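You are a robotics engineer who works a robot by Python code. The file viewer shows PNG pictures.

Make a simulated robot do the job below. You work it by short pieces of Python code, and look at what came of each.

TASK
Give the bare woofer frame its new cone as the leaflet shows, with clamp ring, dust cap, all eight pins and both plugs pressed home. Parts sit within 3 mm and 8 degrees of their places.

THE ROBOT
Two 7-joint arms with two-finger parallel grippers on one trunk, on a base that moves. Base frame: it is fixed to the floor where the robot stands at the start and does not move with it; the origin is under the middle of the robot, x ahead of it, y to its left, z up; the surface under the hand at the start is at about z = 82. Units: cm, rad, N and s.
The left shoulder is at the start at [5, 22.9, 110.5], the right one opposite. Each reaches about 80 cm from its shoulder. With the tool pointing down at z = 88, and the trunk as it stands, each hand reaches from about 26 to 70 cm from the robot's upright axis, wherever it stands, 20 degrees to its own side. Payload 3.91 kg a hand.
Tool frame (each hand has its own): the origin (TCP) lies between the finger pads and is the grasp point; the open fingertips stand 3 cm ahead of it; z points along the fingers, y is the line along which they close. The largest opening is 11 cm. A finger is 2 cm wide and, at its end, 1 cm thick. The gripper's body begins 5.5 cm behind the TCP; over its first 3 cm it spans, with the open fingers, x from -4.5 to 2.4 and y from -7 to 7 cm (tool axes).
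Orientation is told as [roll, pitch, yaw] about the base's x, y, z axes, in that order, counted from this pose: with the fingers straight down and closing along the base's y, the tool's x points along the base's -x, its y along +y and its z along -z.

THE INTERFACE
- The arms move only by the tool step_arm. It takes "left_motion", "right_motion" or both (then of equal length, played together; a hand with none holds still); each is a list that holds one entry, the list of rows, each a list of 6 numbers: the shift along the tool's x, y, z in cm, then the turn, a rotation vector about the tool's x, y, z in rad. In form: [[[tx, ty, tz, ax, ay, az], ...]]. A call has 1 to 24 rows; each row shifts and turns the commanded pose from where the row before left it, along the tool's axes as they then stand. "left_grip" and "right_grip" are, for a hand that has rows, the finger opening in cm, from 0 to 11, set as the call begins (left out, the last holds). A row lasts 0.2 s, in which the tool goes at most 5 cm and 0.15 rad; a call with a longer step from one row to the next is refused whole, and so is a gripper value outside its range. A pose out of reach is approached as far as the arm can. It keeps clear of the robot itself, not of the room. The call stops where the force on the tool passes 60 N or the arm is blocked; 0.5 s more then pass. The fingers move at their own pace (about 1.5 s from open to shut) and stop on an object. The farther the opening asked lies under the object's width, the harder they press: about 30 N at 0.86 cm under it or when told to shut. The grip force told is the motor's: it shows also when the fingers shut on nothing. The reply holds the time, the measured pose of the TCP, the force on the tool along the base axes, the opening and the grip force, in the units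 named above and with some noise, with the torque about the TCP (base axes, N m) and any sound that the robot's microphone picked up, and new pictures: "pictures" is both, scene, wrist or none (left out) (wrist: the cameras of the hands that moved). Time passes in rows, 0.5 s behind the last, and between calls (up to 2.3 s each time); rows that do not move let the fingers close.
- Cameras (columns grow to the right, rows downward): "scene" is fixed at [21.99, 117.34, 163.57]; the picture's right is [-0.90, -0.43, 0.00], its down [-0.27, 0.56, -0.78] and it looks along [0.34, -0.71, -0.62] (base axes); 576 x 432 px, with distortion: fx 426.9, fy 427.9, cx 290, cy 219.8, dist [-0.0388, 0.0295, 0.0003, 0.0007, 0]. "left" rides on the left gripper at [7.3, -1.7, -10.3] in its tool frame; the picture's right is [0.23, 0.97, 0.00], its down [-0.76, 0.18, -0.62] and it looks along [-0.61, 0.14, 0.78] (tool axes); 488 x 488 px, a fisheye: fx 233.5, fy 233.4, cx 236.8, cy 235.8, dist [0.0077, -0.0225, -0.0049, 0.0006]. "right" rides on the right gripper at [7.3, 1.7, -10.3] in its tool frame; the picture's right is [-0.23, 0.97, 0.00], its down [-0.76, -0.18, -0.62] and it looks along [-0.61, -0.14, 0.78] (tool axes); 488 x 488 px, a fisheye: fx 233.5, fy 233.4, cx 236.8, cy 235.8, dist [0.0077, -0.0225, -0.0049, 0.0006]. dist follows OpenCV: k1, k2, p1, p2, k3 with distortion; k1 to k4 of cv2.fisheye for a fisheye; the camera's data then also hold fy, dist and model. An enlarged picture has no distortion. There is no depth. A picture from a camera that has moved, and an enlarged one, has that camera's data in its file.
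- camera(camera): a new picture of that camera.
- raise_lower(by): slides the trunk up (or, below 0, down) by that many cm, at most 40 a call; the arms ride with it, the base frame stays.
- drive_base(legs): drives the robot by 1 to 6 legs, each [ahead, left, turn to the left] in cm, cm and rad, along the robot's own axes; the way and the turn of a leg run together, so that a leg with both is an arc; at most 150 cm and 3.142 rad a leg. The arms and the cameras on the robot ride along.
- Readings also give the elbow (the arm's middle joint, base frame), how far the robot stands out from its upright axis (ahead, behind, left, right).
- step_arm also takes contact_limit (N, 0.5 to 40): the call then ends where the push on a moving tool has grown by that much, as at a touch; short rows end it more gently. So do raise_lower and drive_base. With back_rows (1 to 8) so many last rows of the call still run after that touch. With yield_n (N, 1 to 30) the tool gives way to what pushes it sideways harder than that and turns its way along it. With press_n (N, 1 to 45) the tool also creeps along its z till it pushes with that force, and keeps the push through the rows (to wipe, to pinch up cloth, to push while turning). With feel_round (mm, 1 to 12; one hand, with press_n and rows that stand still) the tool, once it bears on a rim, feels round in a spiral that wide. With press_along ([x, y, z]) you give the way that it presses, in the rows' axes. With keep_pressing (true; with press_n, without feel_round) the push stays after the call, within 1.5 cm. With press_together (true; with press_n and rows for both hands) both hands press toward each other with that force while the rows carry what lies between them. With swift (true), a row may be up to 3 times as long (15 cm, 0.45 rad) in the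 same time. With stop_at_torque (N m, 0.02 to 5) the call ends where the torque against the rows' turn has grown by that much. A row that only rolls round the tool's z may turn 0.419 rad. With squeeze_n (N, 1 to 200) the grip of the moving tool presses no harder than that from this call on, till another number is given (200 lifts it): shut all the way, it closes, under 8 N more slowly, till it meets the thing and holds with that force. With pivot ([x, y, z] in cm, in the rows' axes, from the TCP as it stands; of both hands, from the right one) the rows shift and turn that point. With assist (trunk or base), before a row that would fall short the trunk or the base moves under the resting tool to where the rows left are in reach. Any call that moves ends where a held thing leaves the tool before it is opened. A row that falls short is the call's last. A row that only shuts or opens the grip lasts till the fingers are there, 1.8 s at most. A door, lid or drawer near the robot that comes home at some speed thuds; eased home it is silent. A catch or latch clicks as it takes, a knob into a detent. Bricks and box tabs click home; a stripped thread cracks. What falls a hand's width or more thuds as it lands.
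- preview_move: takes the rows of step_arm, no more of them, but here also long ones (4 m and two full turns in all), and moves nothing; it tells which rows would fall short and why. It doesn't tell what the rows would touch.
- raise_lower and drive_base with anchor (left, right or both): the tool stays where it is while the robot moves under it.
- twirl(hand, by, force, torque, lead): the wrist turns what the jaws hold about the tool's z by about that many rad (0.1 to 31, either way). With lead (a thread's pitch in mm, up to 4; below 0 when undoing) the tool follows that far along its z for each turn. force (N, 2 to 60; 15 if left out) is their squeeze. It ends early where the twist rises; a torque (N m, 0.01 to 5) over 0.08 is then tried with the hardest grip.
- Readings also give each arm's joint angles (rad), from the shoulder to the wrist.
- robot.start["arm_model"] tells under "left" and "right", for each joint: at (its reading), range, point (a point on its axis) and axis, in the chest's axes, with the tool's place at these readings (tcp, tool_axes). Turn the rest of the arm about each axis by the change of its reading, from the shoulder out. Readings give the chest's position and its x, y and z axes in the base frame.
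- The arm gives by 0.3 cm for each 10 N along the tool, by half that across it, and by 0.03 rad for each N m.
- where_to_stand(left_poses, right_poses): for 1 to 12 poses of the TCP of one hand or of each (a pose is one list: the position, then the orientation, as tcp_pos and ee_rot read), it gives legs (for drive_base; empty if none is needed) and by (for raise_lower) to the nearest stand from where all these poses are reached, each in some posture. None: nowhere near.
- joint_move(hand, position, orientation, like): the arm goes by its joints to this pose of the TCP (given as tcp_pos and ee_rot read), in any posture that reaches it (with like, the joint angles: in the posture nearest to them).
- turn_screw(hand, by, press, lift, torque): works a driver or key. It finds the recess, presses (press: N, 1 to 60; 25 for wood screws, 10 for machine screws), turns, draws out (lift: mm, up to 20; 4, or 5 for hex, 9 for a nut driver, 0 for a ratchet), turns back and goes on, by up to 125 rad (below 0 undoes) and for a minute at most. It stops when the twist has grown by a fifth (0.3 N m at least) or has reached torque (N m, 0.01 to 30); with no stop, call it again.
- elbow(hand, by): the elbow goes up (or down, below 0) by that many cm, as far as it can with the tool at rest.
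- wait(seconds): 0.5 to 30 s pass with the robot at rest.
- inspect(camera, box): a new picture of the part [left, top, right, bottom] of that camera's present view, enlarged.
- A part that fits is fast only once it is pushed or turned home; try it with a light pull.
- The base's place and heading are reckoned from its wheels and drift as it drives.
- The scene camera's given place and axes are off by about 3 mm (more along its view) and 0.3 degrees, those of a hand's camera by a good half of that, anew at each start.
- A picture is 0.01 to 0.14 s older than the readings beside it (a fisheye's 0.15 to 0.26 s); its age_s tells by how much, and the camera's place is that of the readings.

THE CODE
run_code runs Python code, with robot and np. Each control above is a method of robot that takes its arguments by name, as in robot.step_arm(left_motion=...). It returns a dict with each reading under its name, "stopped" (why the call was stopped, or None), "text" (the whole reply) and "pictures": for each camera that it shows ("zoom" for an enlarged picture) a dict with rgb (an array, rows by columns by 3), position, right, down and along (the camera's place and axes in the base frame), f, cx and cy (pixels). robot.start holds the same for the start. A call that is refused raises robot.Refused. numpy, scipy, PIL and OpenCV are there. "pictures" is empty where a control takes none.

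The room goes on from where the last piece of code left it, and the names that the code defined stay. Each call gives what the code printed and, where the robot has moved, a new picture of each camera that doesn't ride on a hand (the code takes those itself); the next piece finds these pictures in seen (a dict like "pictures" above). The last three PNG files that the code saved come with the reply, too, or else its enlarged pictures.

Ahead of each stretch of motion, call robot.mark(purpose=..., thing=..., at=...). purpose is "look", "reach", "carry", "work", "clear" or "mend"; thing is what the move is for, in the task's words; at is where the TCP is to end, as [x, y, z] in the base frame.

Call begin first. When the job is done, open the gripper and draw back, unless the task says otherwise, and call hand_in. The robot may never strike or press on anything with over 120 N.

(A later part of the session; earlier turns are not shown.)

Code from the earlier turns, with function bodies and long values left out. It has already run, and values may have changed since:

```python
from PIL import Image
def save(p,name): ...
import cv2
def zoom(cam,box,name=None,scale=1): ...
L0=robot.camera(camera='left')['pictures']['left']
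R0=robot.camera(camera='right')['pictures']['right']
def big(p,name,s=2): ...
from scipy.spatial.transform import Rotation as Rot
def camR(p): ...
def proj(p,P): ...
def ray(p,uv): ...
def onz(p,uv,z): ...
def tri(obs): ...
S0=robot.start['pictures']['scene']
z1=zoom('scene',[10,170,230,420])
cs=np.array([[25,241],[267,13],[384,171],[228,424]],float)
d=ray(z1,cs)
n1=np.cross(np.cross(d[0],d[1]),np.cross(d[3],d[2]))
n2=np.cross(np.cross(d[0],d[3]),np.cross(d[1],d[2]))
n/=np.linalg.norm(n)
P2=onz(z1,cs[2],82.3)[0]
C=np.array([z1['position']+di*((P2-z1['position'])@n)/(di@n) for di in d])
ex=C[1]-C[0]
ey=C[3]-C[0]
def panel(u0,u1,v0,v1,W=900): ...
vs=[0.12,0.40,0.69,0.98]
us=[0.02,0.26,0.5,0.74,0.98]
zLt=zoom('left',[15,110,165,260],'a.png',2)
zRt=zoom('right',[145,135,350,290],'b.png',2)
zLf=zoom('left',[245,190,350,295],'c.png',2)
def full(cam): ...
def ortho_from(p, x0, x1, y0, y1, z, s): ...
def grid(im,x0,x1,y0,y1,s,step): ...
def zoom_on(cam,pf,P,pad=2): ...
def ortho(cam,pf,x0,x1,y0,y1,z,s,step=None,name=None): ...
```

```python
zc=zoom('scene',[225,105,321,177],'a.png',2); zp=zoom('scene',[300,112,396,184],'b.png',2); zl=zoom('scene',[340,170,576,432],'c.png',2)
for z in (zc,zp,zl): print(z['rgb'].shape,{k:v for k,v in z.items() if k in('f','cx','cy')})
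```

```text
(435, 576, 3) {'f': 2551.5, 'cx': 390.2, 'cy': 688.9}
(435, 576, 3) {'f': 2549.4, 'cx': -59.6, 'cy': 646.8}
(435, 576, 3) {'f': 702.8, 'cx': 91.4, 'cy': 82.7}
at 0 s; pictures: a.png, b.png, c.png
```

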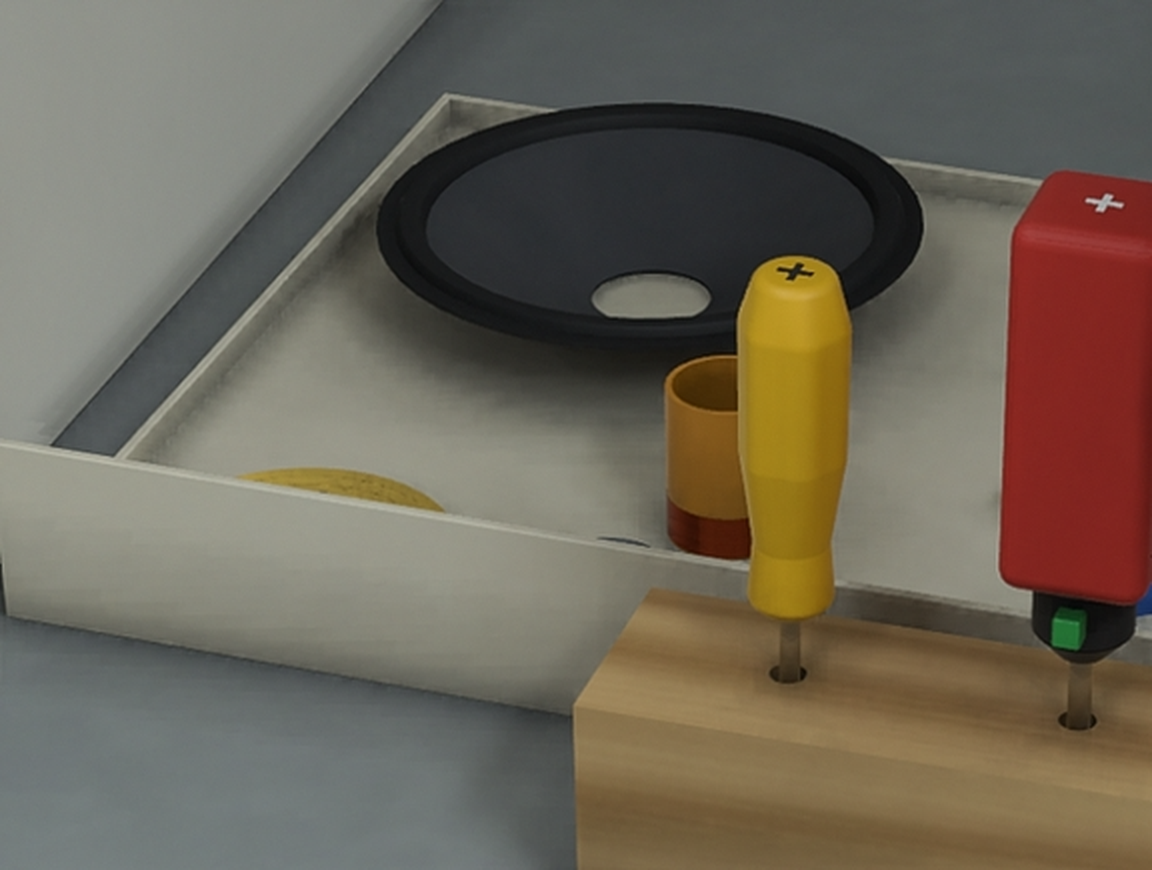

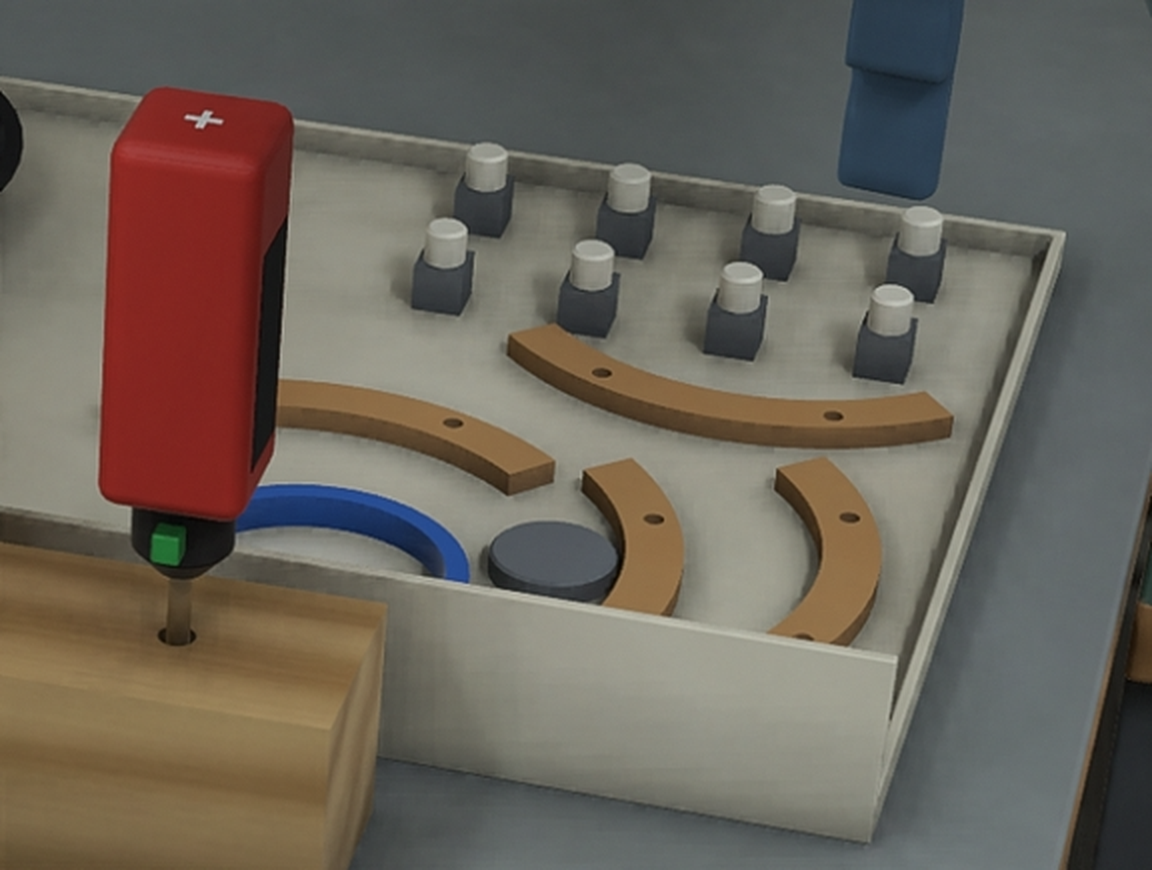

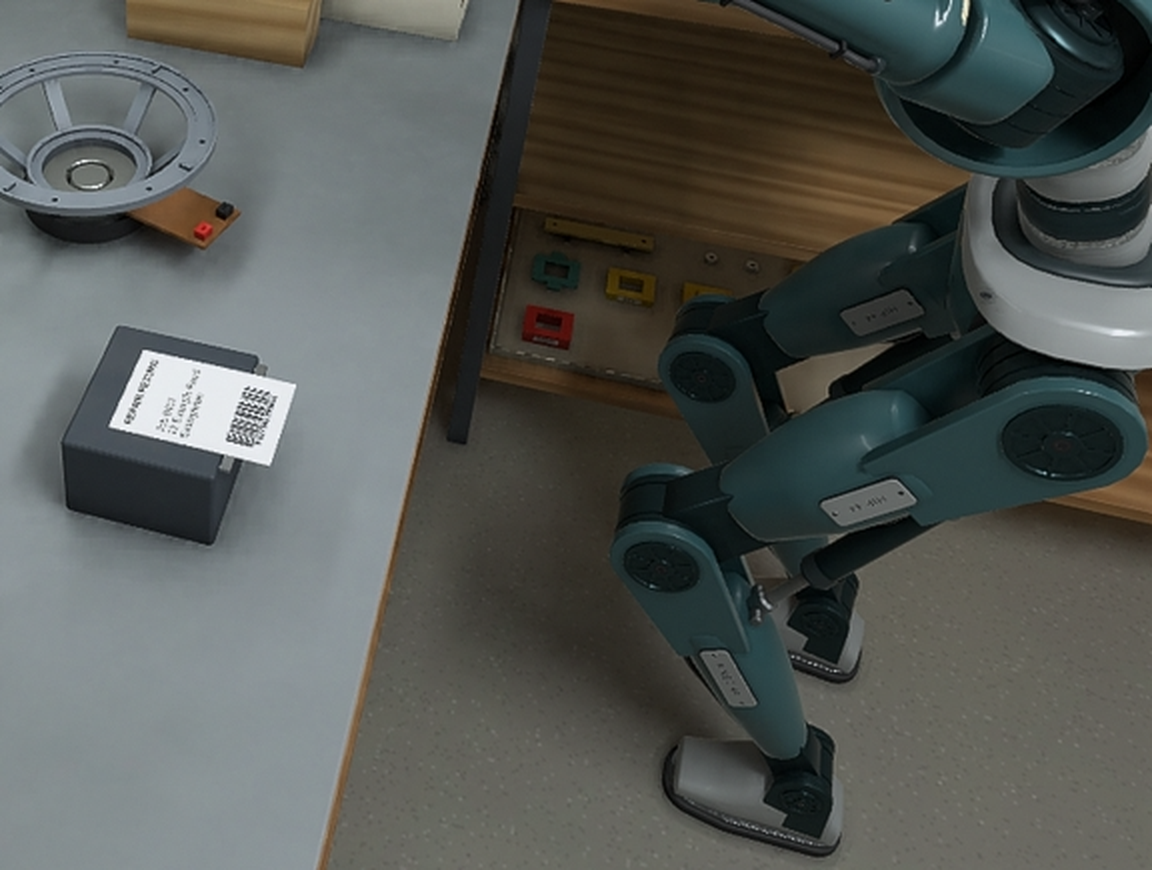

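```python
za=zoom('left',[120,215,165,260],'a.png',2); zb=zoom('right',[258,195,298,235],'b.png',2); zpl=zoom('left',[42,205,82,245],'c.png',2)
for z in (za,zb,zpl): print(z['rgb'].shape,{k:v for k,v in z.items() if k in('f','cx','cy')})
```

```text
(488, 488, 3) {'f': 1820.5, 'cx': 1031.9, 'cy': 229.3}
(488, 488, 3) {'f': 1820.5, 'cx': -85.8, 'cy': 411.5}
(488, 488, 3) {'f': 1414.2, 'cx': 1594.5, 'cy': 332.5}
at 0 s; pictures: a.png, b.png, c.png
```

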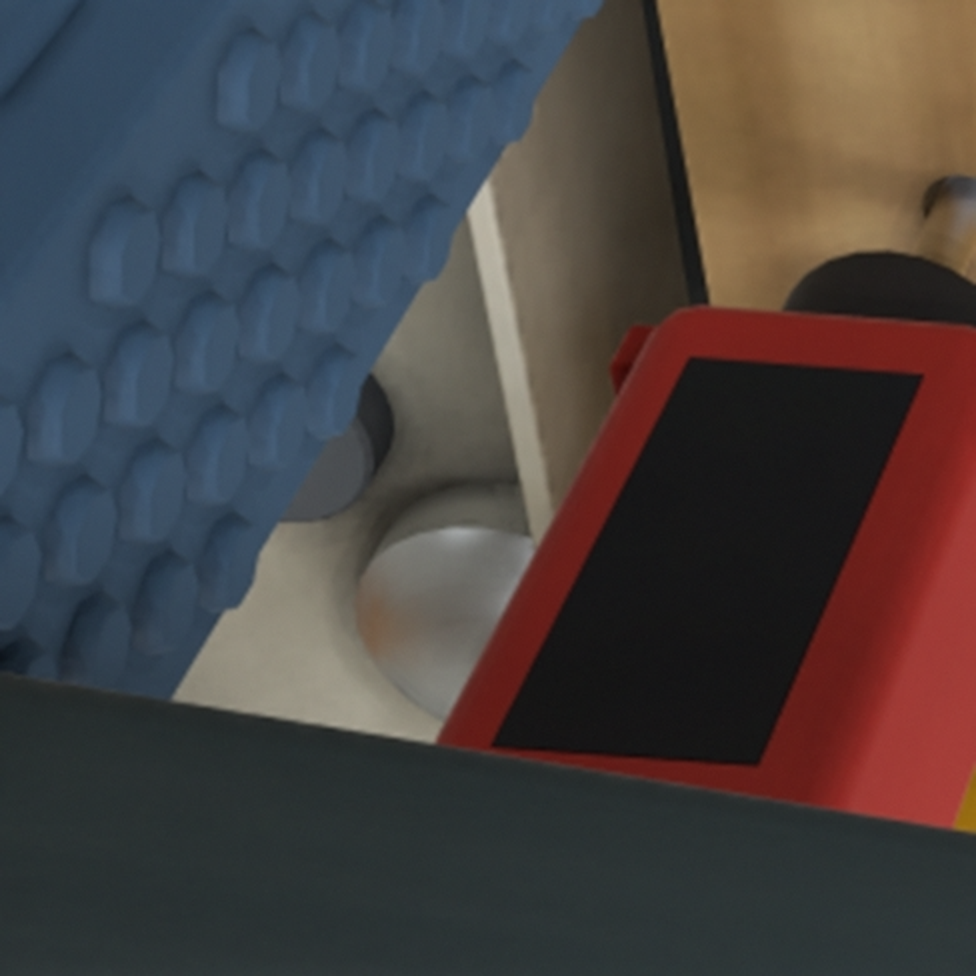

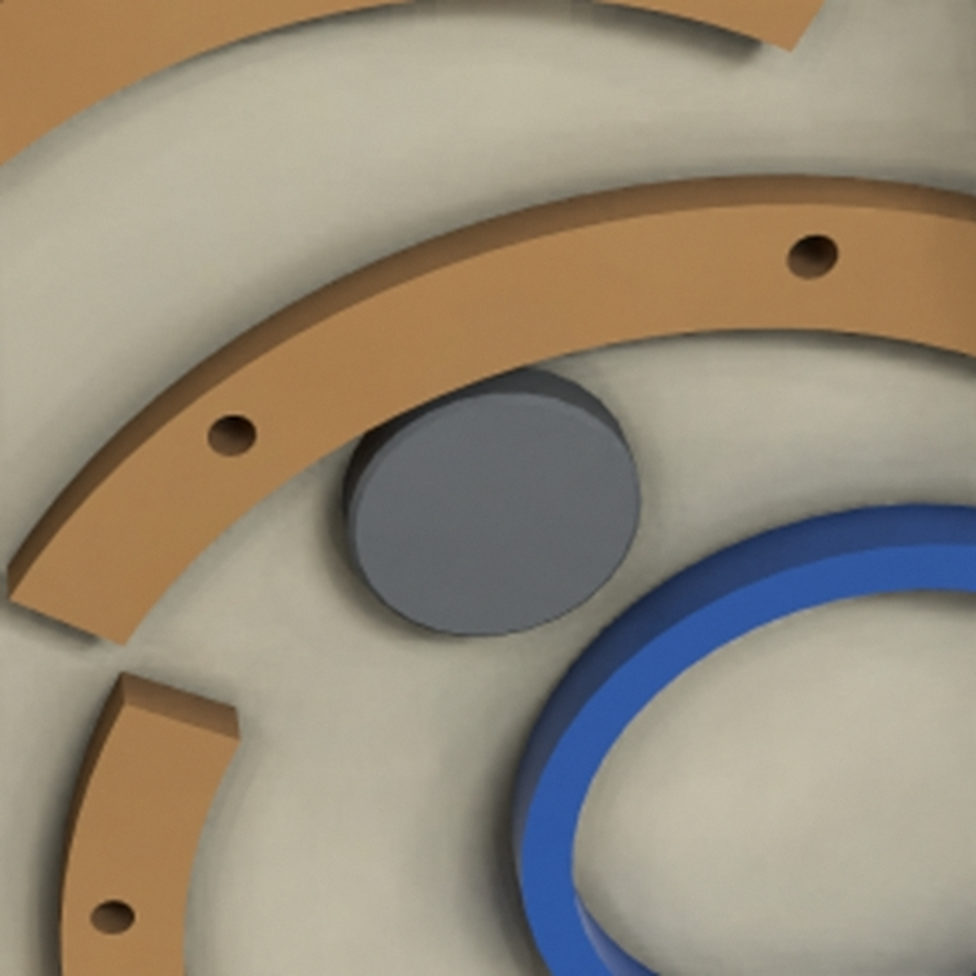

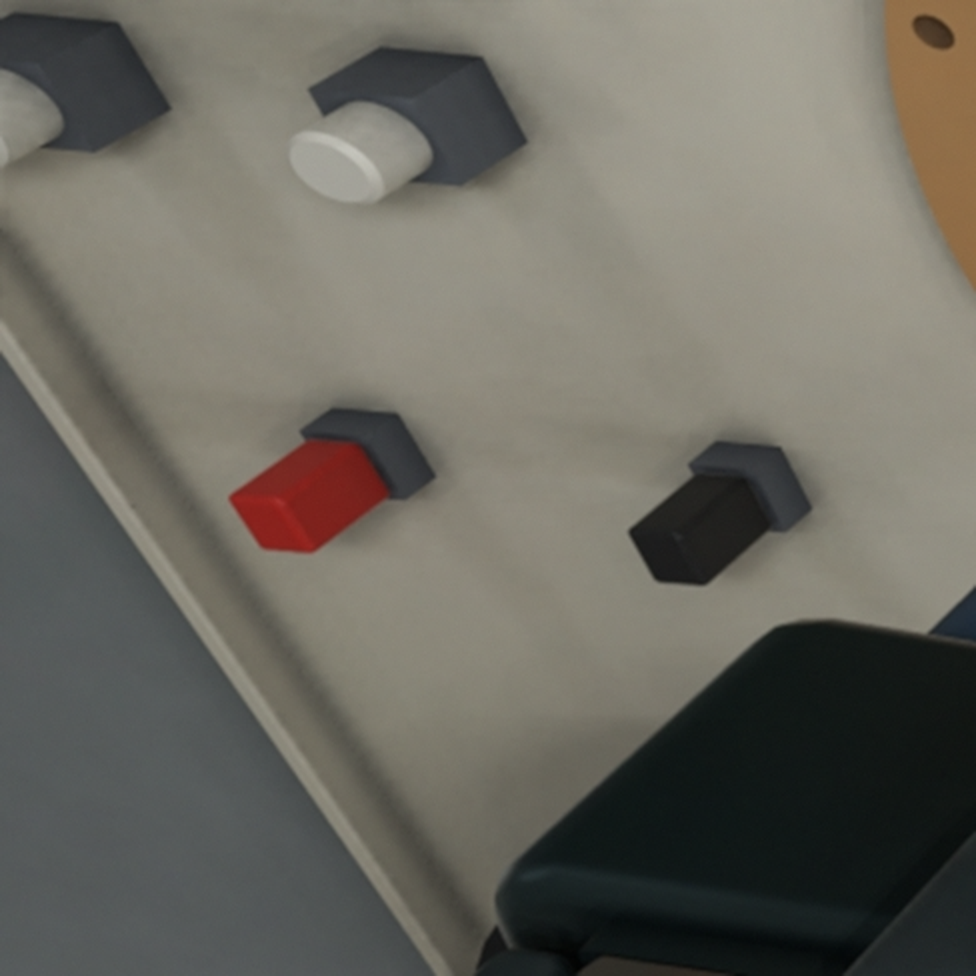

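```python
zSf=zoom('scene',[214,180,310,252],'a.png',2); zRf=zoom('right',[425,165,487,265],'b.png',2)
for z in (zSf,zRf): print(z['rgb'].shape,{k:v for k,v in z.items() if k in('f','cx','cy')})
zS2=zoom('scene',[0,0,300,220],'c.png',2)
```

```text
(435, 576, 3) {'f': 2555.8, 'cx': 456.0, 'cy': 240.2}
(488, 488, 3) {'f': 204.9, 'cx': 48.4, 'cy': 439.2}
at 0 s; pictures: a.png, b.png, c.png
```

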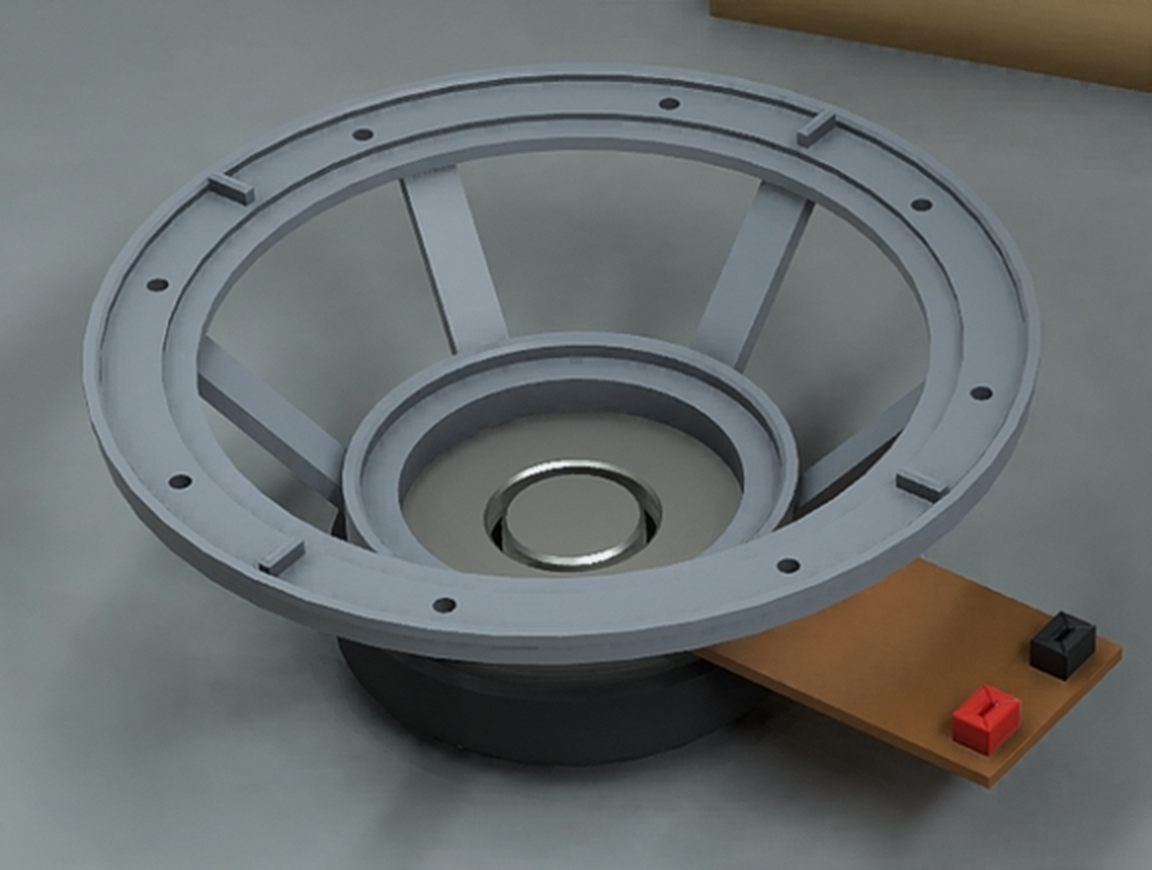

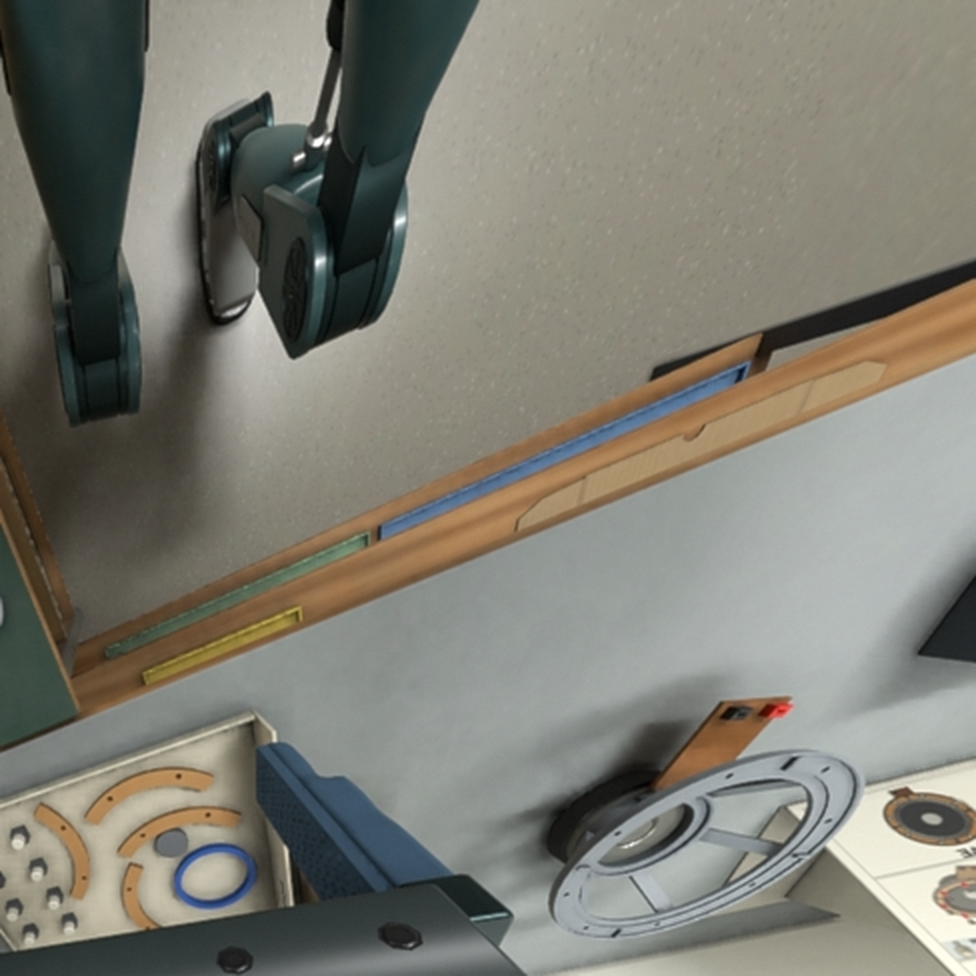

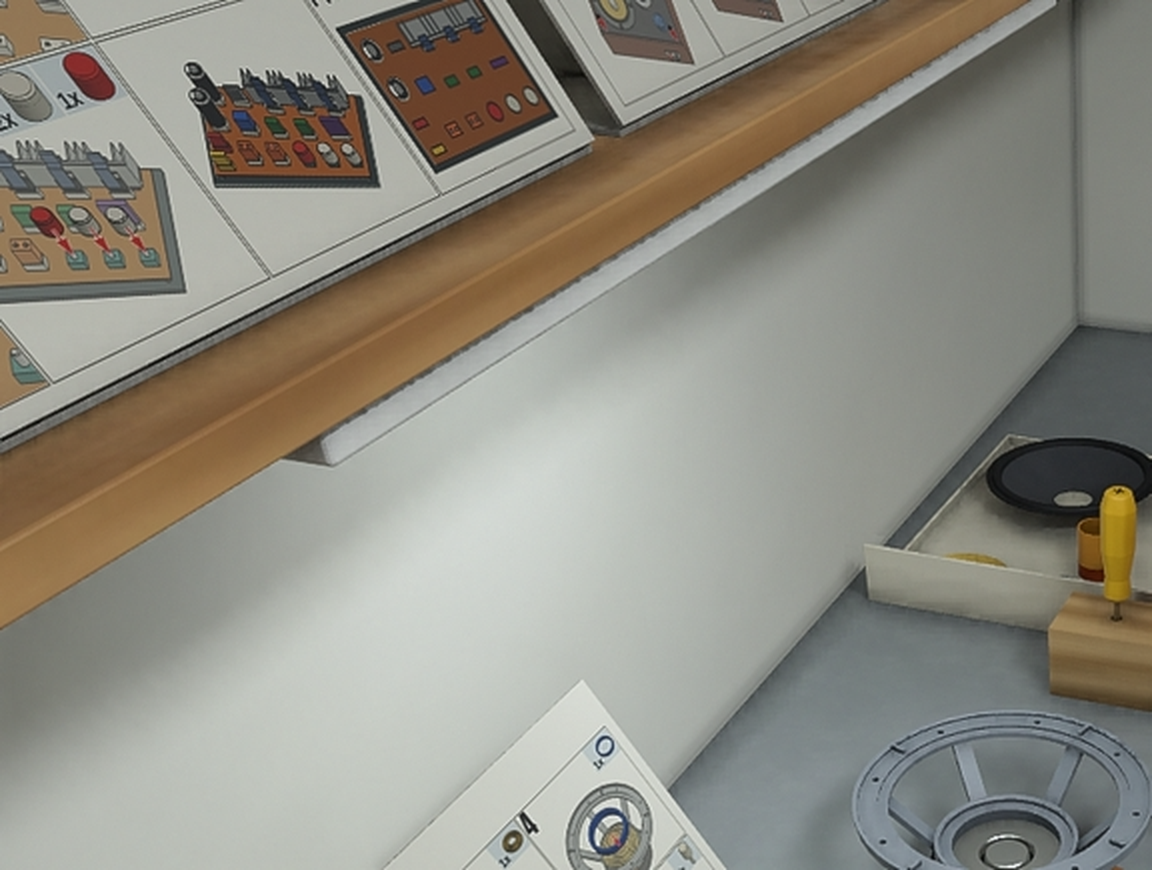

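```python
def d2(uv,s=2): return (np.asarray(uv,float)+0.5)/s-0.5
print('pole',tri([(zSf,d2((573,519))),(zLf,d2((457,521)))]))
hs=d2([(668,104),(921,205),(981,394),(788,566),(444,605),(180,481),(157,285),(362,134)])
hl=d2([(260,449),(122,654),(699,827)])
for z in (90,91,92):
    print(z); print(onz(zSf,hs,z)[:,:2].round(2).tolist()); print(onz(zLf,hl,z)[:,:2].round(2).tolist())
print('red sock',tri([(zSf,d2((987,706))),(zLf,d2((812,210)))]))
print('board corner',tri([(zSf,d2((990,779))),(zLf,d2((859,178)))]),tri([(zSf,d2((1122,647))),(zLf,d2((672,101)))]))
# tray features scene/right
pairs={'arcA hole':((850,517),(459,420)),'arcB hole':((654,519),(536,505)),'arcC h1':((833,416),(349,488)),'arcC h2':((602,373),(398,605)),'arcD':((453,423),(504,632)),
'p1':((892,295),(242,526)),'p2':((741,272),(287,600)),'p3':((593,250),(326,666)),'p4':((447,229),(361,726)),'p5':((922,216),(135,561)),'p6':((775,194),(184,630)),'p7':((630,173),(228,693)),'p8':((487,152),(267,751))}
for k,(a,b) in pairs.items(): print(k,tri([(zp,d2(a)),(zRt,d2(b))]))
```

```text
pole (array([71.312, 33.753, 85.494]), [0.16593817543251696, 0.16593817543251965])
90
[[74.59, 22.59], [66.84, 23.79], [62.22, 30.14], [63.44, 37.84], [69.78, 42.43], [77.52, 41.19], [82.13, 34.89], [80.94, 27.14]]
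[[66.47, 25.45], [74.24, 24.16], [77.33, 43.01]]
91
[[73.87, 23.87], [66.23, 25.06], [61.67, 31.32], [62.88, 38.92], [69.13, 43.45], [76.77, 42.22], [81.31, 36.01], [80.14, 28.37]]
[[65.72, 25.05], [73.28, 23.79], [76.3, 42.15]]
92
[[73.16, 25.16], [65.62, 26.34], [61.13, 32.51], [62.31, 40.0], [68.48, 44.47], [76.01, 43.26], [80.5, 37.13], [79.33, 29.59]]
[[64.98, 24.65], [72.33, 23.43], [75.26, 41.28]]
red sock (array([58.505, 37.353, 87.144]), [0.17116667667869764, 0.17116667667870727])
board corner (array([57.831, 38.632, 86.221]), [0.16008599794414605, 0.1600859979441225]) (array([56.957, 33.117, 86.215]), [0.2108608963891721, 0.21086089638920003])
arcA hole (array([ 55.225, -22.265,  83.114]), [0.394146240662559, 0.39414624066256665])
arcB hole (array([ 60.761, -19.468,  83.097]), [0.367211851541968, 0.36721185154196473])
arcC h1 (array([ 57.717, -28.451,  83.011]), [0.3983229123733685, 0.39832291237336676])
arcC h2 (array([ 65.485, -27.922,  83.008]), [0.3537023383547717, 0.35370233835478243])
arcD (array([ 68.695, -22.587,  83.031]), [0.3450228140067487, 0.3450228140067511])
p1 (array([ 57.589, -33.792,  84.851]), [0.4251862278620439, 0.42518622786205174])
p2 (array([ 62.567, -33.135,  84.829]), [0.44983266269977706, 0.44983266269976935])
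p3 (array([ 67.547, -32.542,  84.774]), [0.4562370408235263, 0.4562370408235229])
p4 (array([ 72.554, -31.945,  84.725]), [0.42882036268359475, 0.4288203626835853])
p5 (array([ 58.392, -39.858,  84.79 ]), [0.418254455223643, 0.4182544552236419])
p6 (array([ 63.355, -39.253,  84.731]), [0.47252728304683933, 0.47252728304685254])
p7 (array([ 68.358, -38.645,  84.683]), [0.4784083325839185, 0.47840833258390036])
p8 (array([ 73.4  , -38.07 ,  84.663]), [0.4468946680112022, 0.4468946680112104])
at 0 s; pictures: none, as the robot has not moved
```

```python
zt=82.3
print('cone hole',onz(zc,d2([(591,297),(712,297),(651,272)]),zt))
print('coil bottom L, front',onz(zc,d2([(668,532),(722,558)]),zt))
print('tray back corner',onz(zc,d2([(447,95)]),83.3),'wall foot',onz(zc,d2([(52,445),(443,0)]),82))
print('tall wall far end bottom',onz(zc,d2([(8,617)]),82),'near end',onz(zp,d2([(869,841)]),82))
def vert(p,uv,xy):
    d=ray(p,uv)[0]; o=p['position']; t=((np.array(xy)-o[:2])@d[:2])/(d[:2]@d[:2]); return o+t*d
w0=onz(zp,d2([(869,841)]),82)[0]; print('tall wall top',vert(zp,d2((897,657)),w0[:2]))
ch=onz(zc,d2([(651,297)]),zt)[0]; ct=vert(zc,d2((651,224)),ch[:2]); print('cone top',ch,ct,onz(zc,d2([(377,227),(923,227),(651,102),(651,349)]),ct[2]))
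cb=onz(zc,d2([(722,531)]),zt)[0]; print('coil',cb,vert(zc,d2((722,383)),cb[:2]))
print('spider far edge',onz(zc,d2([(320,468),(245,478),(445,511)]),82.6))
print('cap sliver',onz(zc,d2([(615,538)]),83.6))
# drivers
Xr,e=tri([(zp,d2((177,637))),(za,d2((958,205)))]); print('red hole',Xr,e,vert(zp,d2((204,120)),Xr[:2]))
Xy=onz(zc,d2([(789,674)]),Xr[2])[0]; print('yellow',Xy,vert(zc,d2((795,271)),Xy[:2]))
# wall direction, shelf
wf=onz(zS2,d2([(670,785),(1078,325)]),82); print('wall',wf); wd=(wf[1]-wf[0]); wd/=np.linalg.norm(wd); wn=np.array([-wd[1],wd[0],0]); print(wd,wn)
for dep in (20,25,30,35):
    out=[]
    for uv in [(0,628),(1000,15),(335,462),(1055,3),(0,550)]:
        d=ray(zS2,d2(uv))[0]; t=((wf[0]-dep*wn-zS2['position'])@wn)/(d@wn); out.append((zS2['position']+t*d).round(1).tolist())
    print(dep,out)
# knees
print('left knee',tri([(zl,d2((618,540))),(zRf,d2((335,340)))]), 'right knee',tri([(zl,d2((668,345))),(zRf,d2((105,418)))]))
print('left foot',onz(zl,d2([(663,778),(835,852),(680,815)]),1),'right foot',onz(zl,d2([(858,672)]),1))
print('side table leg',onz(zl,d2([(456,443)]),0))
print('table edge',onz(zl,d2([(320,868),(520,0)]),82))
print('side table edge',onz(R0,d2([(452,290),(320,0)]),82))
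```

```text
cone hole [[ 98.841 -26.818  82.3  ]
 [ 95.031 -28.655  82.3  ]
 [ 97.826 -29.455  82.3  ]]
coil bottom L, front [[ 88.901 -13.062  82.3  ]
 [ 86.574 -12.298  82.3  ]]
tray back corner [[110.264 -37.317  83.3  ]] wall foot [[110.351  -9.887  82.   ]
 [116.024 -47.417  82.   ]]
tall wall far end bottom [[105.514   0.424  82.   ]] near end [[50.008 -6.725 82.   ]]
tall wall top [49.966 -6.735 88.2  ]
cone top [ 96.951 -27.729  82.3  ] [ 96.913 -27.749  85.061] [[105.343 -23.426  85.061]
 [ 88.333 -31.625  85.061]
 [101.399 -36.601  85.061]
 [ 92.692 -19.421  85.061]]
coil [ 87.354 -13.881  82.3  ] [ 87.321 -13.898  87.601]
spider far edge [[100.905 -11.434  82.6  ]
 [102.783  -9.772  82.6  ]
 [ 95.804 -10.675  82.6  ]]
cap sliver [[89.175 -9.897 83.6  ]]
red hole [67.889  2.561 88.96 ] [0.29128159558778977, 0.29128159558779054] [ 67.948   2.585 104.839]
yellow [76.615  3.474 88.96 ] [ 76.481   3.409 101.457]
wall [[104.051  34.082  82.   ]
 [120.262 -75.111  82.   ]]
[ 0.147 -0.989  0.   ] [0.989 0.147 0.   ]
20 [[75.3, 91.7, 135.9], [89.2, -1.8, 136.2], [77.7, 75.6, 134.5], [91.0, -14.5, 134.7], [75.5, 90.5, 138.2]]
25 [[69.8, 94.3, 138.7], [82.3, 10.4, 139.0], [72.0, 79.9, 137.5], [84.0, -1.1, 137.6], [70.0, 93.2, 140.8]]
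30 [[64.4, 96.9, 141.5], [75.4, 22.5, 141.8], [66.3, 84.1, 140.5], [76.9, 12.4, 140.6], [64.5, 96.0, 143.4]]
35 [[59.0, 99.5, 144.4], [68.6, 34.7, 144.6], [60.6, 88.4, 143.4], [69.9, 25.9, 143.5], [59.1, 98.7, 145.9]]
left knee (array([20.137, 15.49 , 41.295]), [0.3378301313923546, 0.3378301313923505]) right knee (array([ 20.534, -14.356,  42.58 ]), [0.6450303310014027, 0.6450303310013927])
left foot [[  7.661  14.329   1.   ]
 [-11.902  14.73    1.   ]
 [  4.985  18.058   1.   ]] right foot [[-12.098 -10.839   1.   ]]
side table leg [[ 45.626 -25.89    0.   ]]
table edge [[ 31.468  79.634  82.   ]
 [ 46.067 -17.667  82.   ]]
side table edge [[ 45.027 -23.498  82.   ]
 [ 12.79  -27.493  82.   ]]
at 0 s; pictures: none, as the robot has not moved
```

```python
from scipy.optimize import least_squares
AM=robot.start['arm_model']
R_ref=np.diag([-1.,1,-1])
def rpy2R(r): return Rot.from_euler('xyz',r).as_matrix()@R_ref
def R2rpy(R): return Rot.from_matrix(R@R_ref.T).as_euler('xyz')
def Rz(a): return Rot.from_rotvec([0,0,a]).as_matrix()
def down(yaw): return Rz(yaw)@R_ref
def fk(h,q):
    m=AM[h]; R=np.eye(3); t=np.zeros(3); pts=[]; axs=[]
    for i in range(7):
        a=np.array(m['axis'][i]); a=a/np.linalg.norm(a); p=np.array(m['point'][i])
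        pts.append(R@p+t); axs.append(R@a)
        Ri=Rot.from_rotvec(a*(q[i]-m['at'][i])).as_matrix()
        t=R@(p-Ri@p)+t; R=R@Ri
    return R@np.array(m['tcp'])+t, R@np.array(m['tool_axes']).T, np.array(pts), np.array(axs)
def ik(h,P,R,q0,iters=80,margin=0.03):
    lo,hi=np.array(AM[h]['range']).T; lo=lo+margin; hi=hi-margin; q=np.clip(q0,lo,hi)
    for it in range(iters):
        p,Rc,pts,axs=fk(h,q)
        e=np.r_[P-p,20*Rot.from_matrix(R@Rc.T).as_rotvec()]
        if np.linalg.norm(e)<0.02: break
        J=np.vstack([np.cross(axs,p-pts).T,20*axs.T])
        en=e*min(1,8/np.linalg.norm(e))
        for _ in range(3):
            dq=J.T@np.linalg.solve(J@J.T+1.0*np.eye(6),en)
            bad=((q+dq<lo)&(dq<0)&(q<lo+1e-6))|((q+dq>hi)&(dq>0)&(q>hi-1e-6))
            if not bad.any(): break
            J[:,bad]=0
        q=np.clip(q+dq,lo,hi)
    return q,np.linalg.norm(e),pts
TH=np.arctan2(0.147,0.989); un=np.array([np.cos(TH),np.sin(TH),0]); vn=np.array([-np.sin(TH),np.cos(TH),0])
def uv(P): P=np.array(P,float); return P[:2]@un[:2],P[:2]@vn[:2]
targets={'coil':(87.3,-13.9,89),'spider':(97,-7,85.5),'ring':(68.5,-11.5,85.5),'cap':(80.5,-6.5,85.5),'conerim':(88.5,-26,88),'plugR':(79.5,-35,86.5),'pin8':(73.4,-38,86.5),'pin5':(58.4,-39.9,86.5),'arcA':(54,-18,85.5),
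 'fc':(71.2,33.7,91),'f1':(80.8,37,95),'f2':(77,42,95),'f3':(69,43.5,95),'sock':(58.5,37.3,90)}
def test(ax,ay,hd,zc_,verbose=True):
    out={}
    for k,P in targets.items():
        Pc=Rz(-hd)@(np.array(P)-[ax,ay,zc_])
        sh=np.array([5,-22.9,0]); d=Pc+[0,0,19]-sh; yaw=np.arctan2(d[1],d[0])
        best=None
        for q0 in ([1.2,0.8,-1.0,0.9,1.5,-1.5,1.0],[0.3,1.3,-0.3,0.6,1.5,-1.5,0.0],[1.2,0.3,0,0.6,0,-1.5,0]):
            q,e,pts=ik('right',Pc,down(yaw),np.array(q0))
            if best is None or e<best[1]: best=(q,e,pts)
            if e<0.05: break
        el=Rz(hd)@best[2][3]+[ax,ay,zc_]
        if verbose: print(k,'dist %.1f az %.0f err %.2f'%(np.linalg.norm(d),np.degrees(yaw),best[1]),best[0].round(2),el.round(0))
    sh=Rz(hd)@np.array([5,-22.9,0])+[ax,ay,0]; print('shoulder',sh,uv(sh),'axis uv',uv([ax,ay]))
test(17.5,10,np.radians(55),120)
poses=[list(P)+[0,0,0] for P in list(targets.values())[:12]]
print(robot.where_to_stand(right_poses=poses)['text'])
print(robot.where_to_stand(right_poses=[list(targets[k])+[0,0,0] for k in('pin8','pin5','f1','f2','f3','plugR','ring')])['text'])
print(robot.where_to_stand(right_poses=[list(targets[k])+[0,0,0] for k in('spider','coil')])['text'])
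```

```text
coil dist 51.8 az -72 err 0.00 [ 0.62  1.8  -1.38  1.25  2.06 -0.96  0.57] [ 63. -19. 124.]
spider dist 60.4 az -63 err 0.00 [ 0.83  1.23 -1.03  0.43  1.63 -1.29  0.23] [ 68.  -8. 113.]
ring dist 35.5 az -78 err 0.00 [ 0.5   2.07 -1.62  2.04  1.62 -0.45  1.28] [ 59. -20. 131.]
cap dist 44.8 az -65 err 0.01 [ 0.53  1.83 -1.34  1.63  1.82 -0.79  0.87] [ 63. -19. 125.]
conerim dist 57.7 az -84 err 0.00 [ 0.72  1.72 -1.75  0.8   2.48 -1.01  0.25] [ 63. -18. 122.]
plugR dist 56.0 az -97 err 0.01 [ 1.09  1.93 -2.24  0.96  2.55 -0.88  0.27] [ 58. -23. 123.]
pin8 dist 53.9 az -104 err 0.02 [ 1.17  2.12 -2.27  1.12  2.41 -0.83  0.38] [ 53. -26. 125.]
pin5 dist 47.4 az -120 err 0.00 [ 1.19  2.52 -2.33  1.5   2.18 -0.69  0.64] [ 42. -29. 128.]
arcA dist 28.7 az -107 err 0.00 [ 0.74  2.31 -2.22  2.3   0.81 -0.28  2.22] [ 51. -24. 134.]
fc dist 46.9 az -9 err 0.00 [ 1.1   0.88 -1.19  1.52  1.28 -1.56  0.76] [ 69.   4. 111.]
f1 dist 55.4 az -14 err 0.01 [ 1.28  0.71 -1.19  1.    1.29 -1.6   0.49] [ 68.  10. 114.]
f2 dist 56.2 az -8 err 0.00 [ 1.31  0.57 -1.22  0.94  1.27 -1.6   0.46] [ 67.  14. 114.]
f3 dist 52.3 az -0 err 0.00 [ 1.27  0.57 -1.24  1.22  1.28 -1.64  0.59] [ 67.  14. 113.]
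sock dist 42.6 az 7 err 0.00 [ 1.09  0.71 -1.28  1.73  1.21 -1.6   0.84] [ 67.   9. 109.]
shoulder [39.126  0.961  0.   ] (np.float64(38.842563386939204), np.float64(-4.801948143284117)) axis uv (np.float64(18.780035475945432), np.float64(7.318488062587177))
legs: None
by: None
legs: None
by: None
legs: None
by: None
at 0 s; pictures: scene
```

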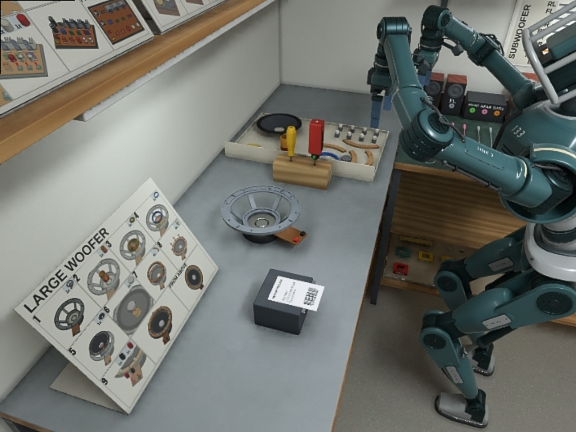

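```python
for k,P in targets.items():
    r=robot.where_to_stand(right_poses=[list(P)+[0,0,0]]); print(k,r.get('legs'),r.get('by'))
for k in ('spider','coil','conerim'):
  for pit in (-0.3,-0.6):
    r=robot.where_to_stand(right_poses=[list(targets[k])+[0,pit,0]]); print(k,pit,r.get('legs'),r.get('by'))
for k in ('spider','coil','f1','f2'):
    r=robot.where_to_stand(left_poses=[list(targets[k])+[0,0,0]]); print('L',k,r.get('legs'),r.get('by'))
```

```text
coil None None
spider None None
ring [[7.5, 7.5, 0.0], [0.0, 0.0, 0.524]] 0.0
cap [[7.5, 7.5, 0.0], [0.0, 0.0, 1.047]] 0.0
conerim None None
plugR None None
pin8 [[7.5, 7.5, 0.0], [0.0, 0.0, 0.524]] 0.0
pin5 [[0.0, 0.0, 0.524]] 0.0
arcA [] 0.0
fc [[7.5, 15.0, 0.0], [0.0, 0.0, 1.047]] 0.0
f1 [[7.5, 37.5, 0.0], [0.0, 0.0, 1.047]] 0.0
f2 [[7.5, 37.5, 0.0], [0.0, 0.0, 1.047]] 0.0
f3 [[7.5, 22.5, 0.0], [0.0, 0.0, 1.047]] 0.0
sock [[7.5, 30.0, 0.0], [0.0, 0.0, 0.262]] 0.0
spider -0.3 None None
spider -0.6 [[7.5, 7.5, 0.0], [0.0, 0.0, 1.047]] -10.0
coil -0.3 [[7.5, 7.5, 0.0], [0.0, 0.0, 1.047]] 0.0
coil -0.6 [[7.5, 7.5, 0.0], [0.0, 0.0, 1.047]] 0.0
conerim -0.3 None None
conerim -0.6 [[7.5, 7.5, 0.0], [0.0, 0.0, 0.524]] 0.0
L spider None None
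L coil None None
L f1 [[7.5, 22.5, 0.0], [0.0, 0.0, -1.047]] 0.0
L f2 [[7.5, 22.5, 0.0], [0.0, 0.0, -1.047]] 0.0
at 0 s; pictures: scene
```

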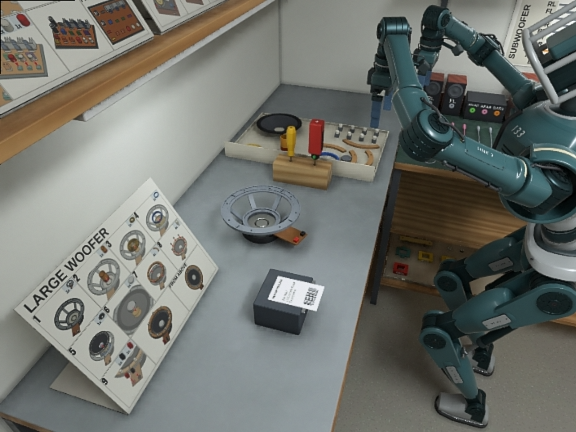

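```python
for y in (15,30,45,60):
    res=[]
    for x in (64,68,71,74,77,80,84):
        r=robot.where_to_stand(right_poses=[[x,y-22,95,0,0,0]],left_poses=[[x,y+22,95,0,0,0]])
        res.append((x,r.get('legs'),r.get('by')))
    print(y,res)
def ony(p,uv_,y):
    d=ray(p,uv_); t=(y-p['position'][1])/d[:,1]; return p['position']+d*t[:,None]
print('hip disc',ony(zl,d2([(1062,443),(1146,430)]),19),'knee disc',ony(zl,d2([(661,566),(612,550)]),16.5),'pelvis front',ony(zl,d2([(962,240)]),3))
zb2=zoom('scene',[400,0,576,300],'a.png',2)
```

```text
15 [(64, [[7.5, 15.0, 0.0]], 0.0), (68, [[7.5, 15.0, 0.0]], 0.0), (71, None, None), (74, None, None), (77, None, None), (80, None, None), (84, None, None)]
30 [(64, [[7.5, 30.0, 0.0]], 0.0), (68, [[7.5, 30.0, 0.0]], 0.0), (71, None, None), (74, None, None), (77, None, None), (80, None, None), (84, None, None)]
45 [(64, [[7.5, 37.5, 0.0]], 0.0), (68, [[7.5, 37.5, 0.0]], 0.0), (71, None, None), (74, None, None), (77, None, None), (80, None, None), (84, None, None)]
60 [(64, [[7.5, 37.5, 0.0]], 0.0), (68, None, None), (71, None, None), (74, None, None), (77, None, None), (80, None, None), (84, None, None)]
hip disc [[ -9.353  19.     75.522]
 [-13.89   19.     79.368]] knee disc [[15.76  16.5   40.826]
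 [20.755 16.5   40.568]] pelvis front [[ 0.39   3.    80.889]]
at 0 s; pictures: scene, a.png
```

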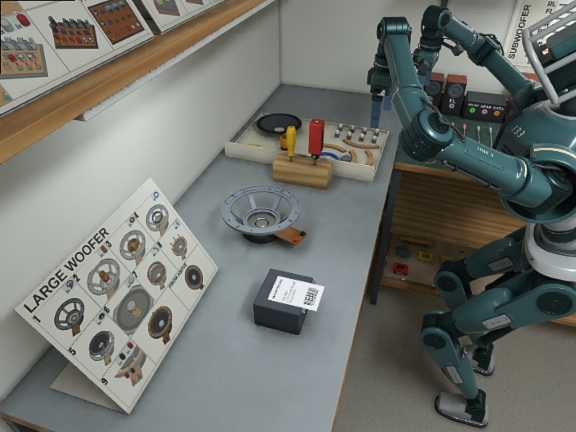

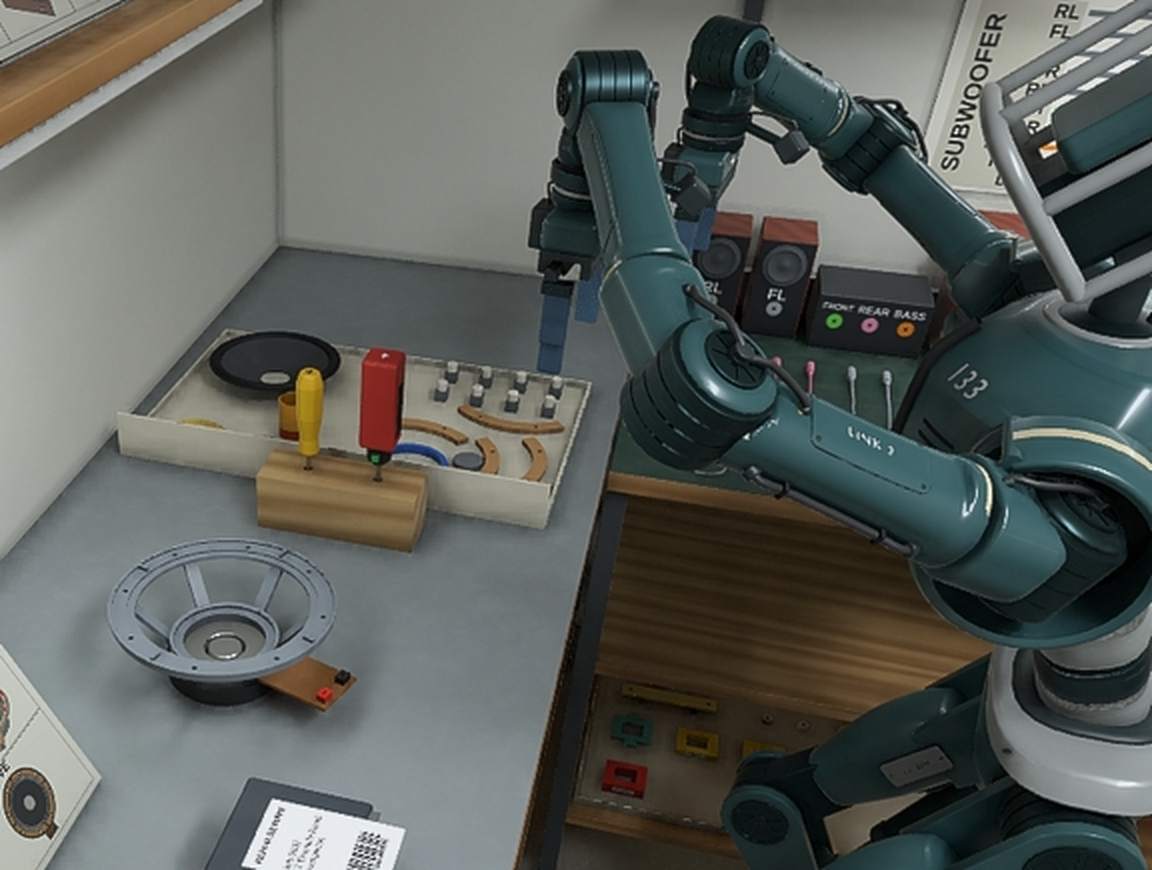

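```python
for i in range(4):
    r=robot.camera(camera='right'); p=r['pictures']['right']; print([k for k in r.keys()] if i==0 else '',p['position'],p['along'],r.get('right_tcp_pos'),r.get('right_ee_rot'))
def xy(u,v): return (u*un+v*vn)[:2]
test(*xy(20,0.5),TH+np.radians(36),122.5)
test(*xy(20,10),TH+np.radians(36),122.5)
```

```text
['stopped', 'text', 'taken', 'pictures'] [ 33.54 -18.74 124.46] [ 0.606 -0.141 -0.783] None None
 [ 33.54 -18.74 124.46] [ 0.606 -0.141 -0.783] None None
 [ 33.54 -18.74 124.46] [ 0.606 -0.141 -0.783] None None
 [ 33.54 -18.74 124.46] [ 0.606 -0.141 -0.783] None None
coil dist 50.3 az -50 err 0.00 [ 0.71  1.47 -1.09  1.34  1.58 -1.18  0.72] [ 64. -29. 119.]
spider dist 60.5 az -42 err 0.01 [ 1.05  0.88 -1.09  0.43  1.38 -1.3   0.22] [ 69. -13. 113.]
ring dist 34.4 az -49 err 0.01 [ 0.48  1.71 -1.26  2.08  1.26 -0.84  1.36] [ 61. -32. 125.]
cap dist 45.0 az -40 err 0.00 [ 0.66  1.42 -1.13  1.62  1.41 -1.12  0.91] [ 64. -28. 118.]
conerim dist 54.2 az -63 err 0.01 [ 0.58  1.56 -1.16  1.1   1.85 -1.06  0.56] [ 62. -30. 121.]
plugR dist 50.6 az -77 err 0.00 [ 0.58  1.81 -1.58  1.32  2.2  -0.73  0.56] [ 59. -33. 127.]
pin8 dist 47.6 az -84 err 0.01 [ 0.69  1.94 -1.81  1.49  2.23 -0.61  0.62] [ 55. -35. 129.]
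pin5 dist 39.8 az -102 err 0.00 [ 0.84  2.22 -2.18  1.86  2.02 -0.35  0.94] [ 47. -37. 133.]
arcA dist 24.8 az -75 err 0.00 [ 0.45  1.91 -1.74  2.44  0.52 -0.61  2.38] [ 57. -34. 130.]
fc dist 55.1 az 9 err 0.00 [ 1.21  0.34 -1.32  1.03  1.22 -1.51  0.5 ] [ 65.   4. 113.]
f1 dist 62.8 az 4 err 2.34 [ 1.4  -0.06 -0.05  0.07  0.03 -1.47  0.  ] [ 59.  12. 112.]
f2 dist 64.3 az 9 err 4.06 [ 1.51 -0.16 -0.03  0.06  0.02 -1.35  0.01] [ 57.  15. 114.]
f3 dist 61.3 az 16 err 0.09 [ 1.41 -0.22 -1.31  0.13  1.26 -1.45  0.06] [ 54.  17. 118.]
sock dist 52.3 az 23 err 0.01 [ 1.18  0.2  -1.39  1.22  1.18 -1.53  0.59] [ 63.   8. 111.]
shoulder [39.316 -9.41   0.   ] (np.float64(37.50536724937237), np.float64(-15.087562909723925)) axis uv (np.float64(20.0), np.float64(0.5000000000000004))
coil dist 53.3 az -60 err 0.00 [ 0.62  1.55 -1.13  1.15  1.78 -1.11  0.6 ] [ 61. -21. 121.]
spider dist 62.2 az -51 err 0.99 [ 1.16  0.81 -0.9   0.06  1.22 -1.25 -0.04] [ 67.  -5. 113.]
ring dist 37.3 az -65 err 0.00 [ 0.44  1.88 -1.41  1.96  1.49 -0.59  1.29] [ 57. -24. 129.]
cap dist 46.7 az -53 err 0.00 [ 0.55  1.58 -1.17  1.54  1.61 -0.96  0.87] [ 61. -21. 122.]
conerim dist 58.9 az -72 err 0.00 [ 0.56  1.48 -1.2   0.67  2.05 -1.13  0.31] [ 62. -20. 119.]
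plugR dist 56.9 az -85 err 0.01 [ 0.68  1.69 -1.86  0.88  2.61 -0.87  0.23] [ 59. -23. 124.]
pin8 dist 54.7 az -91 err 0.00 [ 0.91  1.85 -2.12  1.06  2.59 -0.77  0.29] [ 55. -26. 126.]
pin5 dist 48.0 az -107 err 0.00 [ 1.11  2.25 -2.3   1.47  2.27 -0.6   0.59] [ 43. -30. 129.]
arcA dist 30.1 az -93 err 0.00 [ 0.63  2.1  -2.01  2.24  0.78 -0.33  2.22] [ 51. -26. 133.]
fc dist 49.0 az 1 err 0.00 [ 1.12  0.65 -1.27  1.41  1.22 -1.53  0.69] [ 67.   4. 112.]
f1 dist 57.3 az -4 err 0.00 [ 1.29  0.46 -1.25  0.85  1.26 -1.55  0.41] [ 66.  11. 115.]
f2 dist 58.0 az 3 err 0.01 [ 1.31  0.32 -1.27  0.77  1.25 -1.54  0.38] [ 64.  15. 115.]
f3 dist 54.1 az 10 err 0.00 [ 1.27  0.35 -1.3   1.1   1.24 -1.59  0.53] [ 64.  14. 114.]
sock dist 44.7 az 17 err 0.00 [ 1.09  0.51 -1.35  1.63  1.15 -1.57  0.79] [ 65.   8. 110.]
shoulder [37.919 -0.013  0.   ] (np.float64(37.50536724937237), np.float64(-5.5875629097239266)) axis uv (np.float64(19.999999999999996), np.float64(9.999999999999998))
at 0 s; pictures: none, as the robot has not moved
```

```python
ST=dict(robot.start)
def upd(r):
    for k,v in r.items():
        if k not in('pictures',): ST[k]=v
    return r
def pose(h='right'): return np.array(ST[h+'_tcp_pos'],float), rpy2R(ST[h+'_ee_rot'])
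def rows_from(P0,R0_,poses):
    rows=[]; P,R=P0,R0_
    for Pn,Rn in poses:
        rows.append([float(v) for v in np.r_[R.T@(Pn-P),Rot.from_matrix(R.T@Rn).as_rotvec()]]); P,R=Pn,Rn
    return rows
P,R=pose()
r=robot.preview_move(right_motion=[rows_from(P,R,[(np.array([55,-30,100.]),down(0))])]); print(r)
r=robot.preview_move(right_motion=[rows_from(P,R,[(np.array([75,-30,100.]),down(0))])]); print(r)
import inspect as _i
for f in ('step_arm','drive_base','mark','joint_move','elbow'):
    try: print(f,_i.signature(getattr(robot,f)))
    except Exception as e: print(e)
```

```text
{'stopped': None, 'text': 'every row is in reach', 'every row is in reach': '', 'pictures': {}}
{'stopped': None, 'text': 'right hand would fall short: row 1 (row 1: the arm is stretched; short by 11.7 cm and 0.0 rad; no clear posture reaches the last pose from here; it does with the base 20.0 cm ahead and 0.0 to the left; with assist the robot looks for a place from which the rows are in reach)', 'right hand would fall short': 'row 1 (row 1: the arm is stretched; short by 11.7 cm and 0.0 rad; no clear posture reaches the last pose from here; it does with the base 20.0 cm ahead and 0.0 to the left; with assist the robot looks for a place from which the rows are in reach)', 'pictures': {}}
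step_arm (**given)
drive_base (**given)
mark (**given)
joint_move (**given)
elbow (**given)
at 0 s; pictures: scene
```

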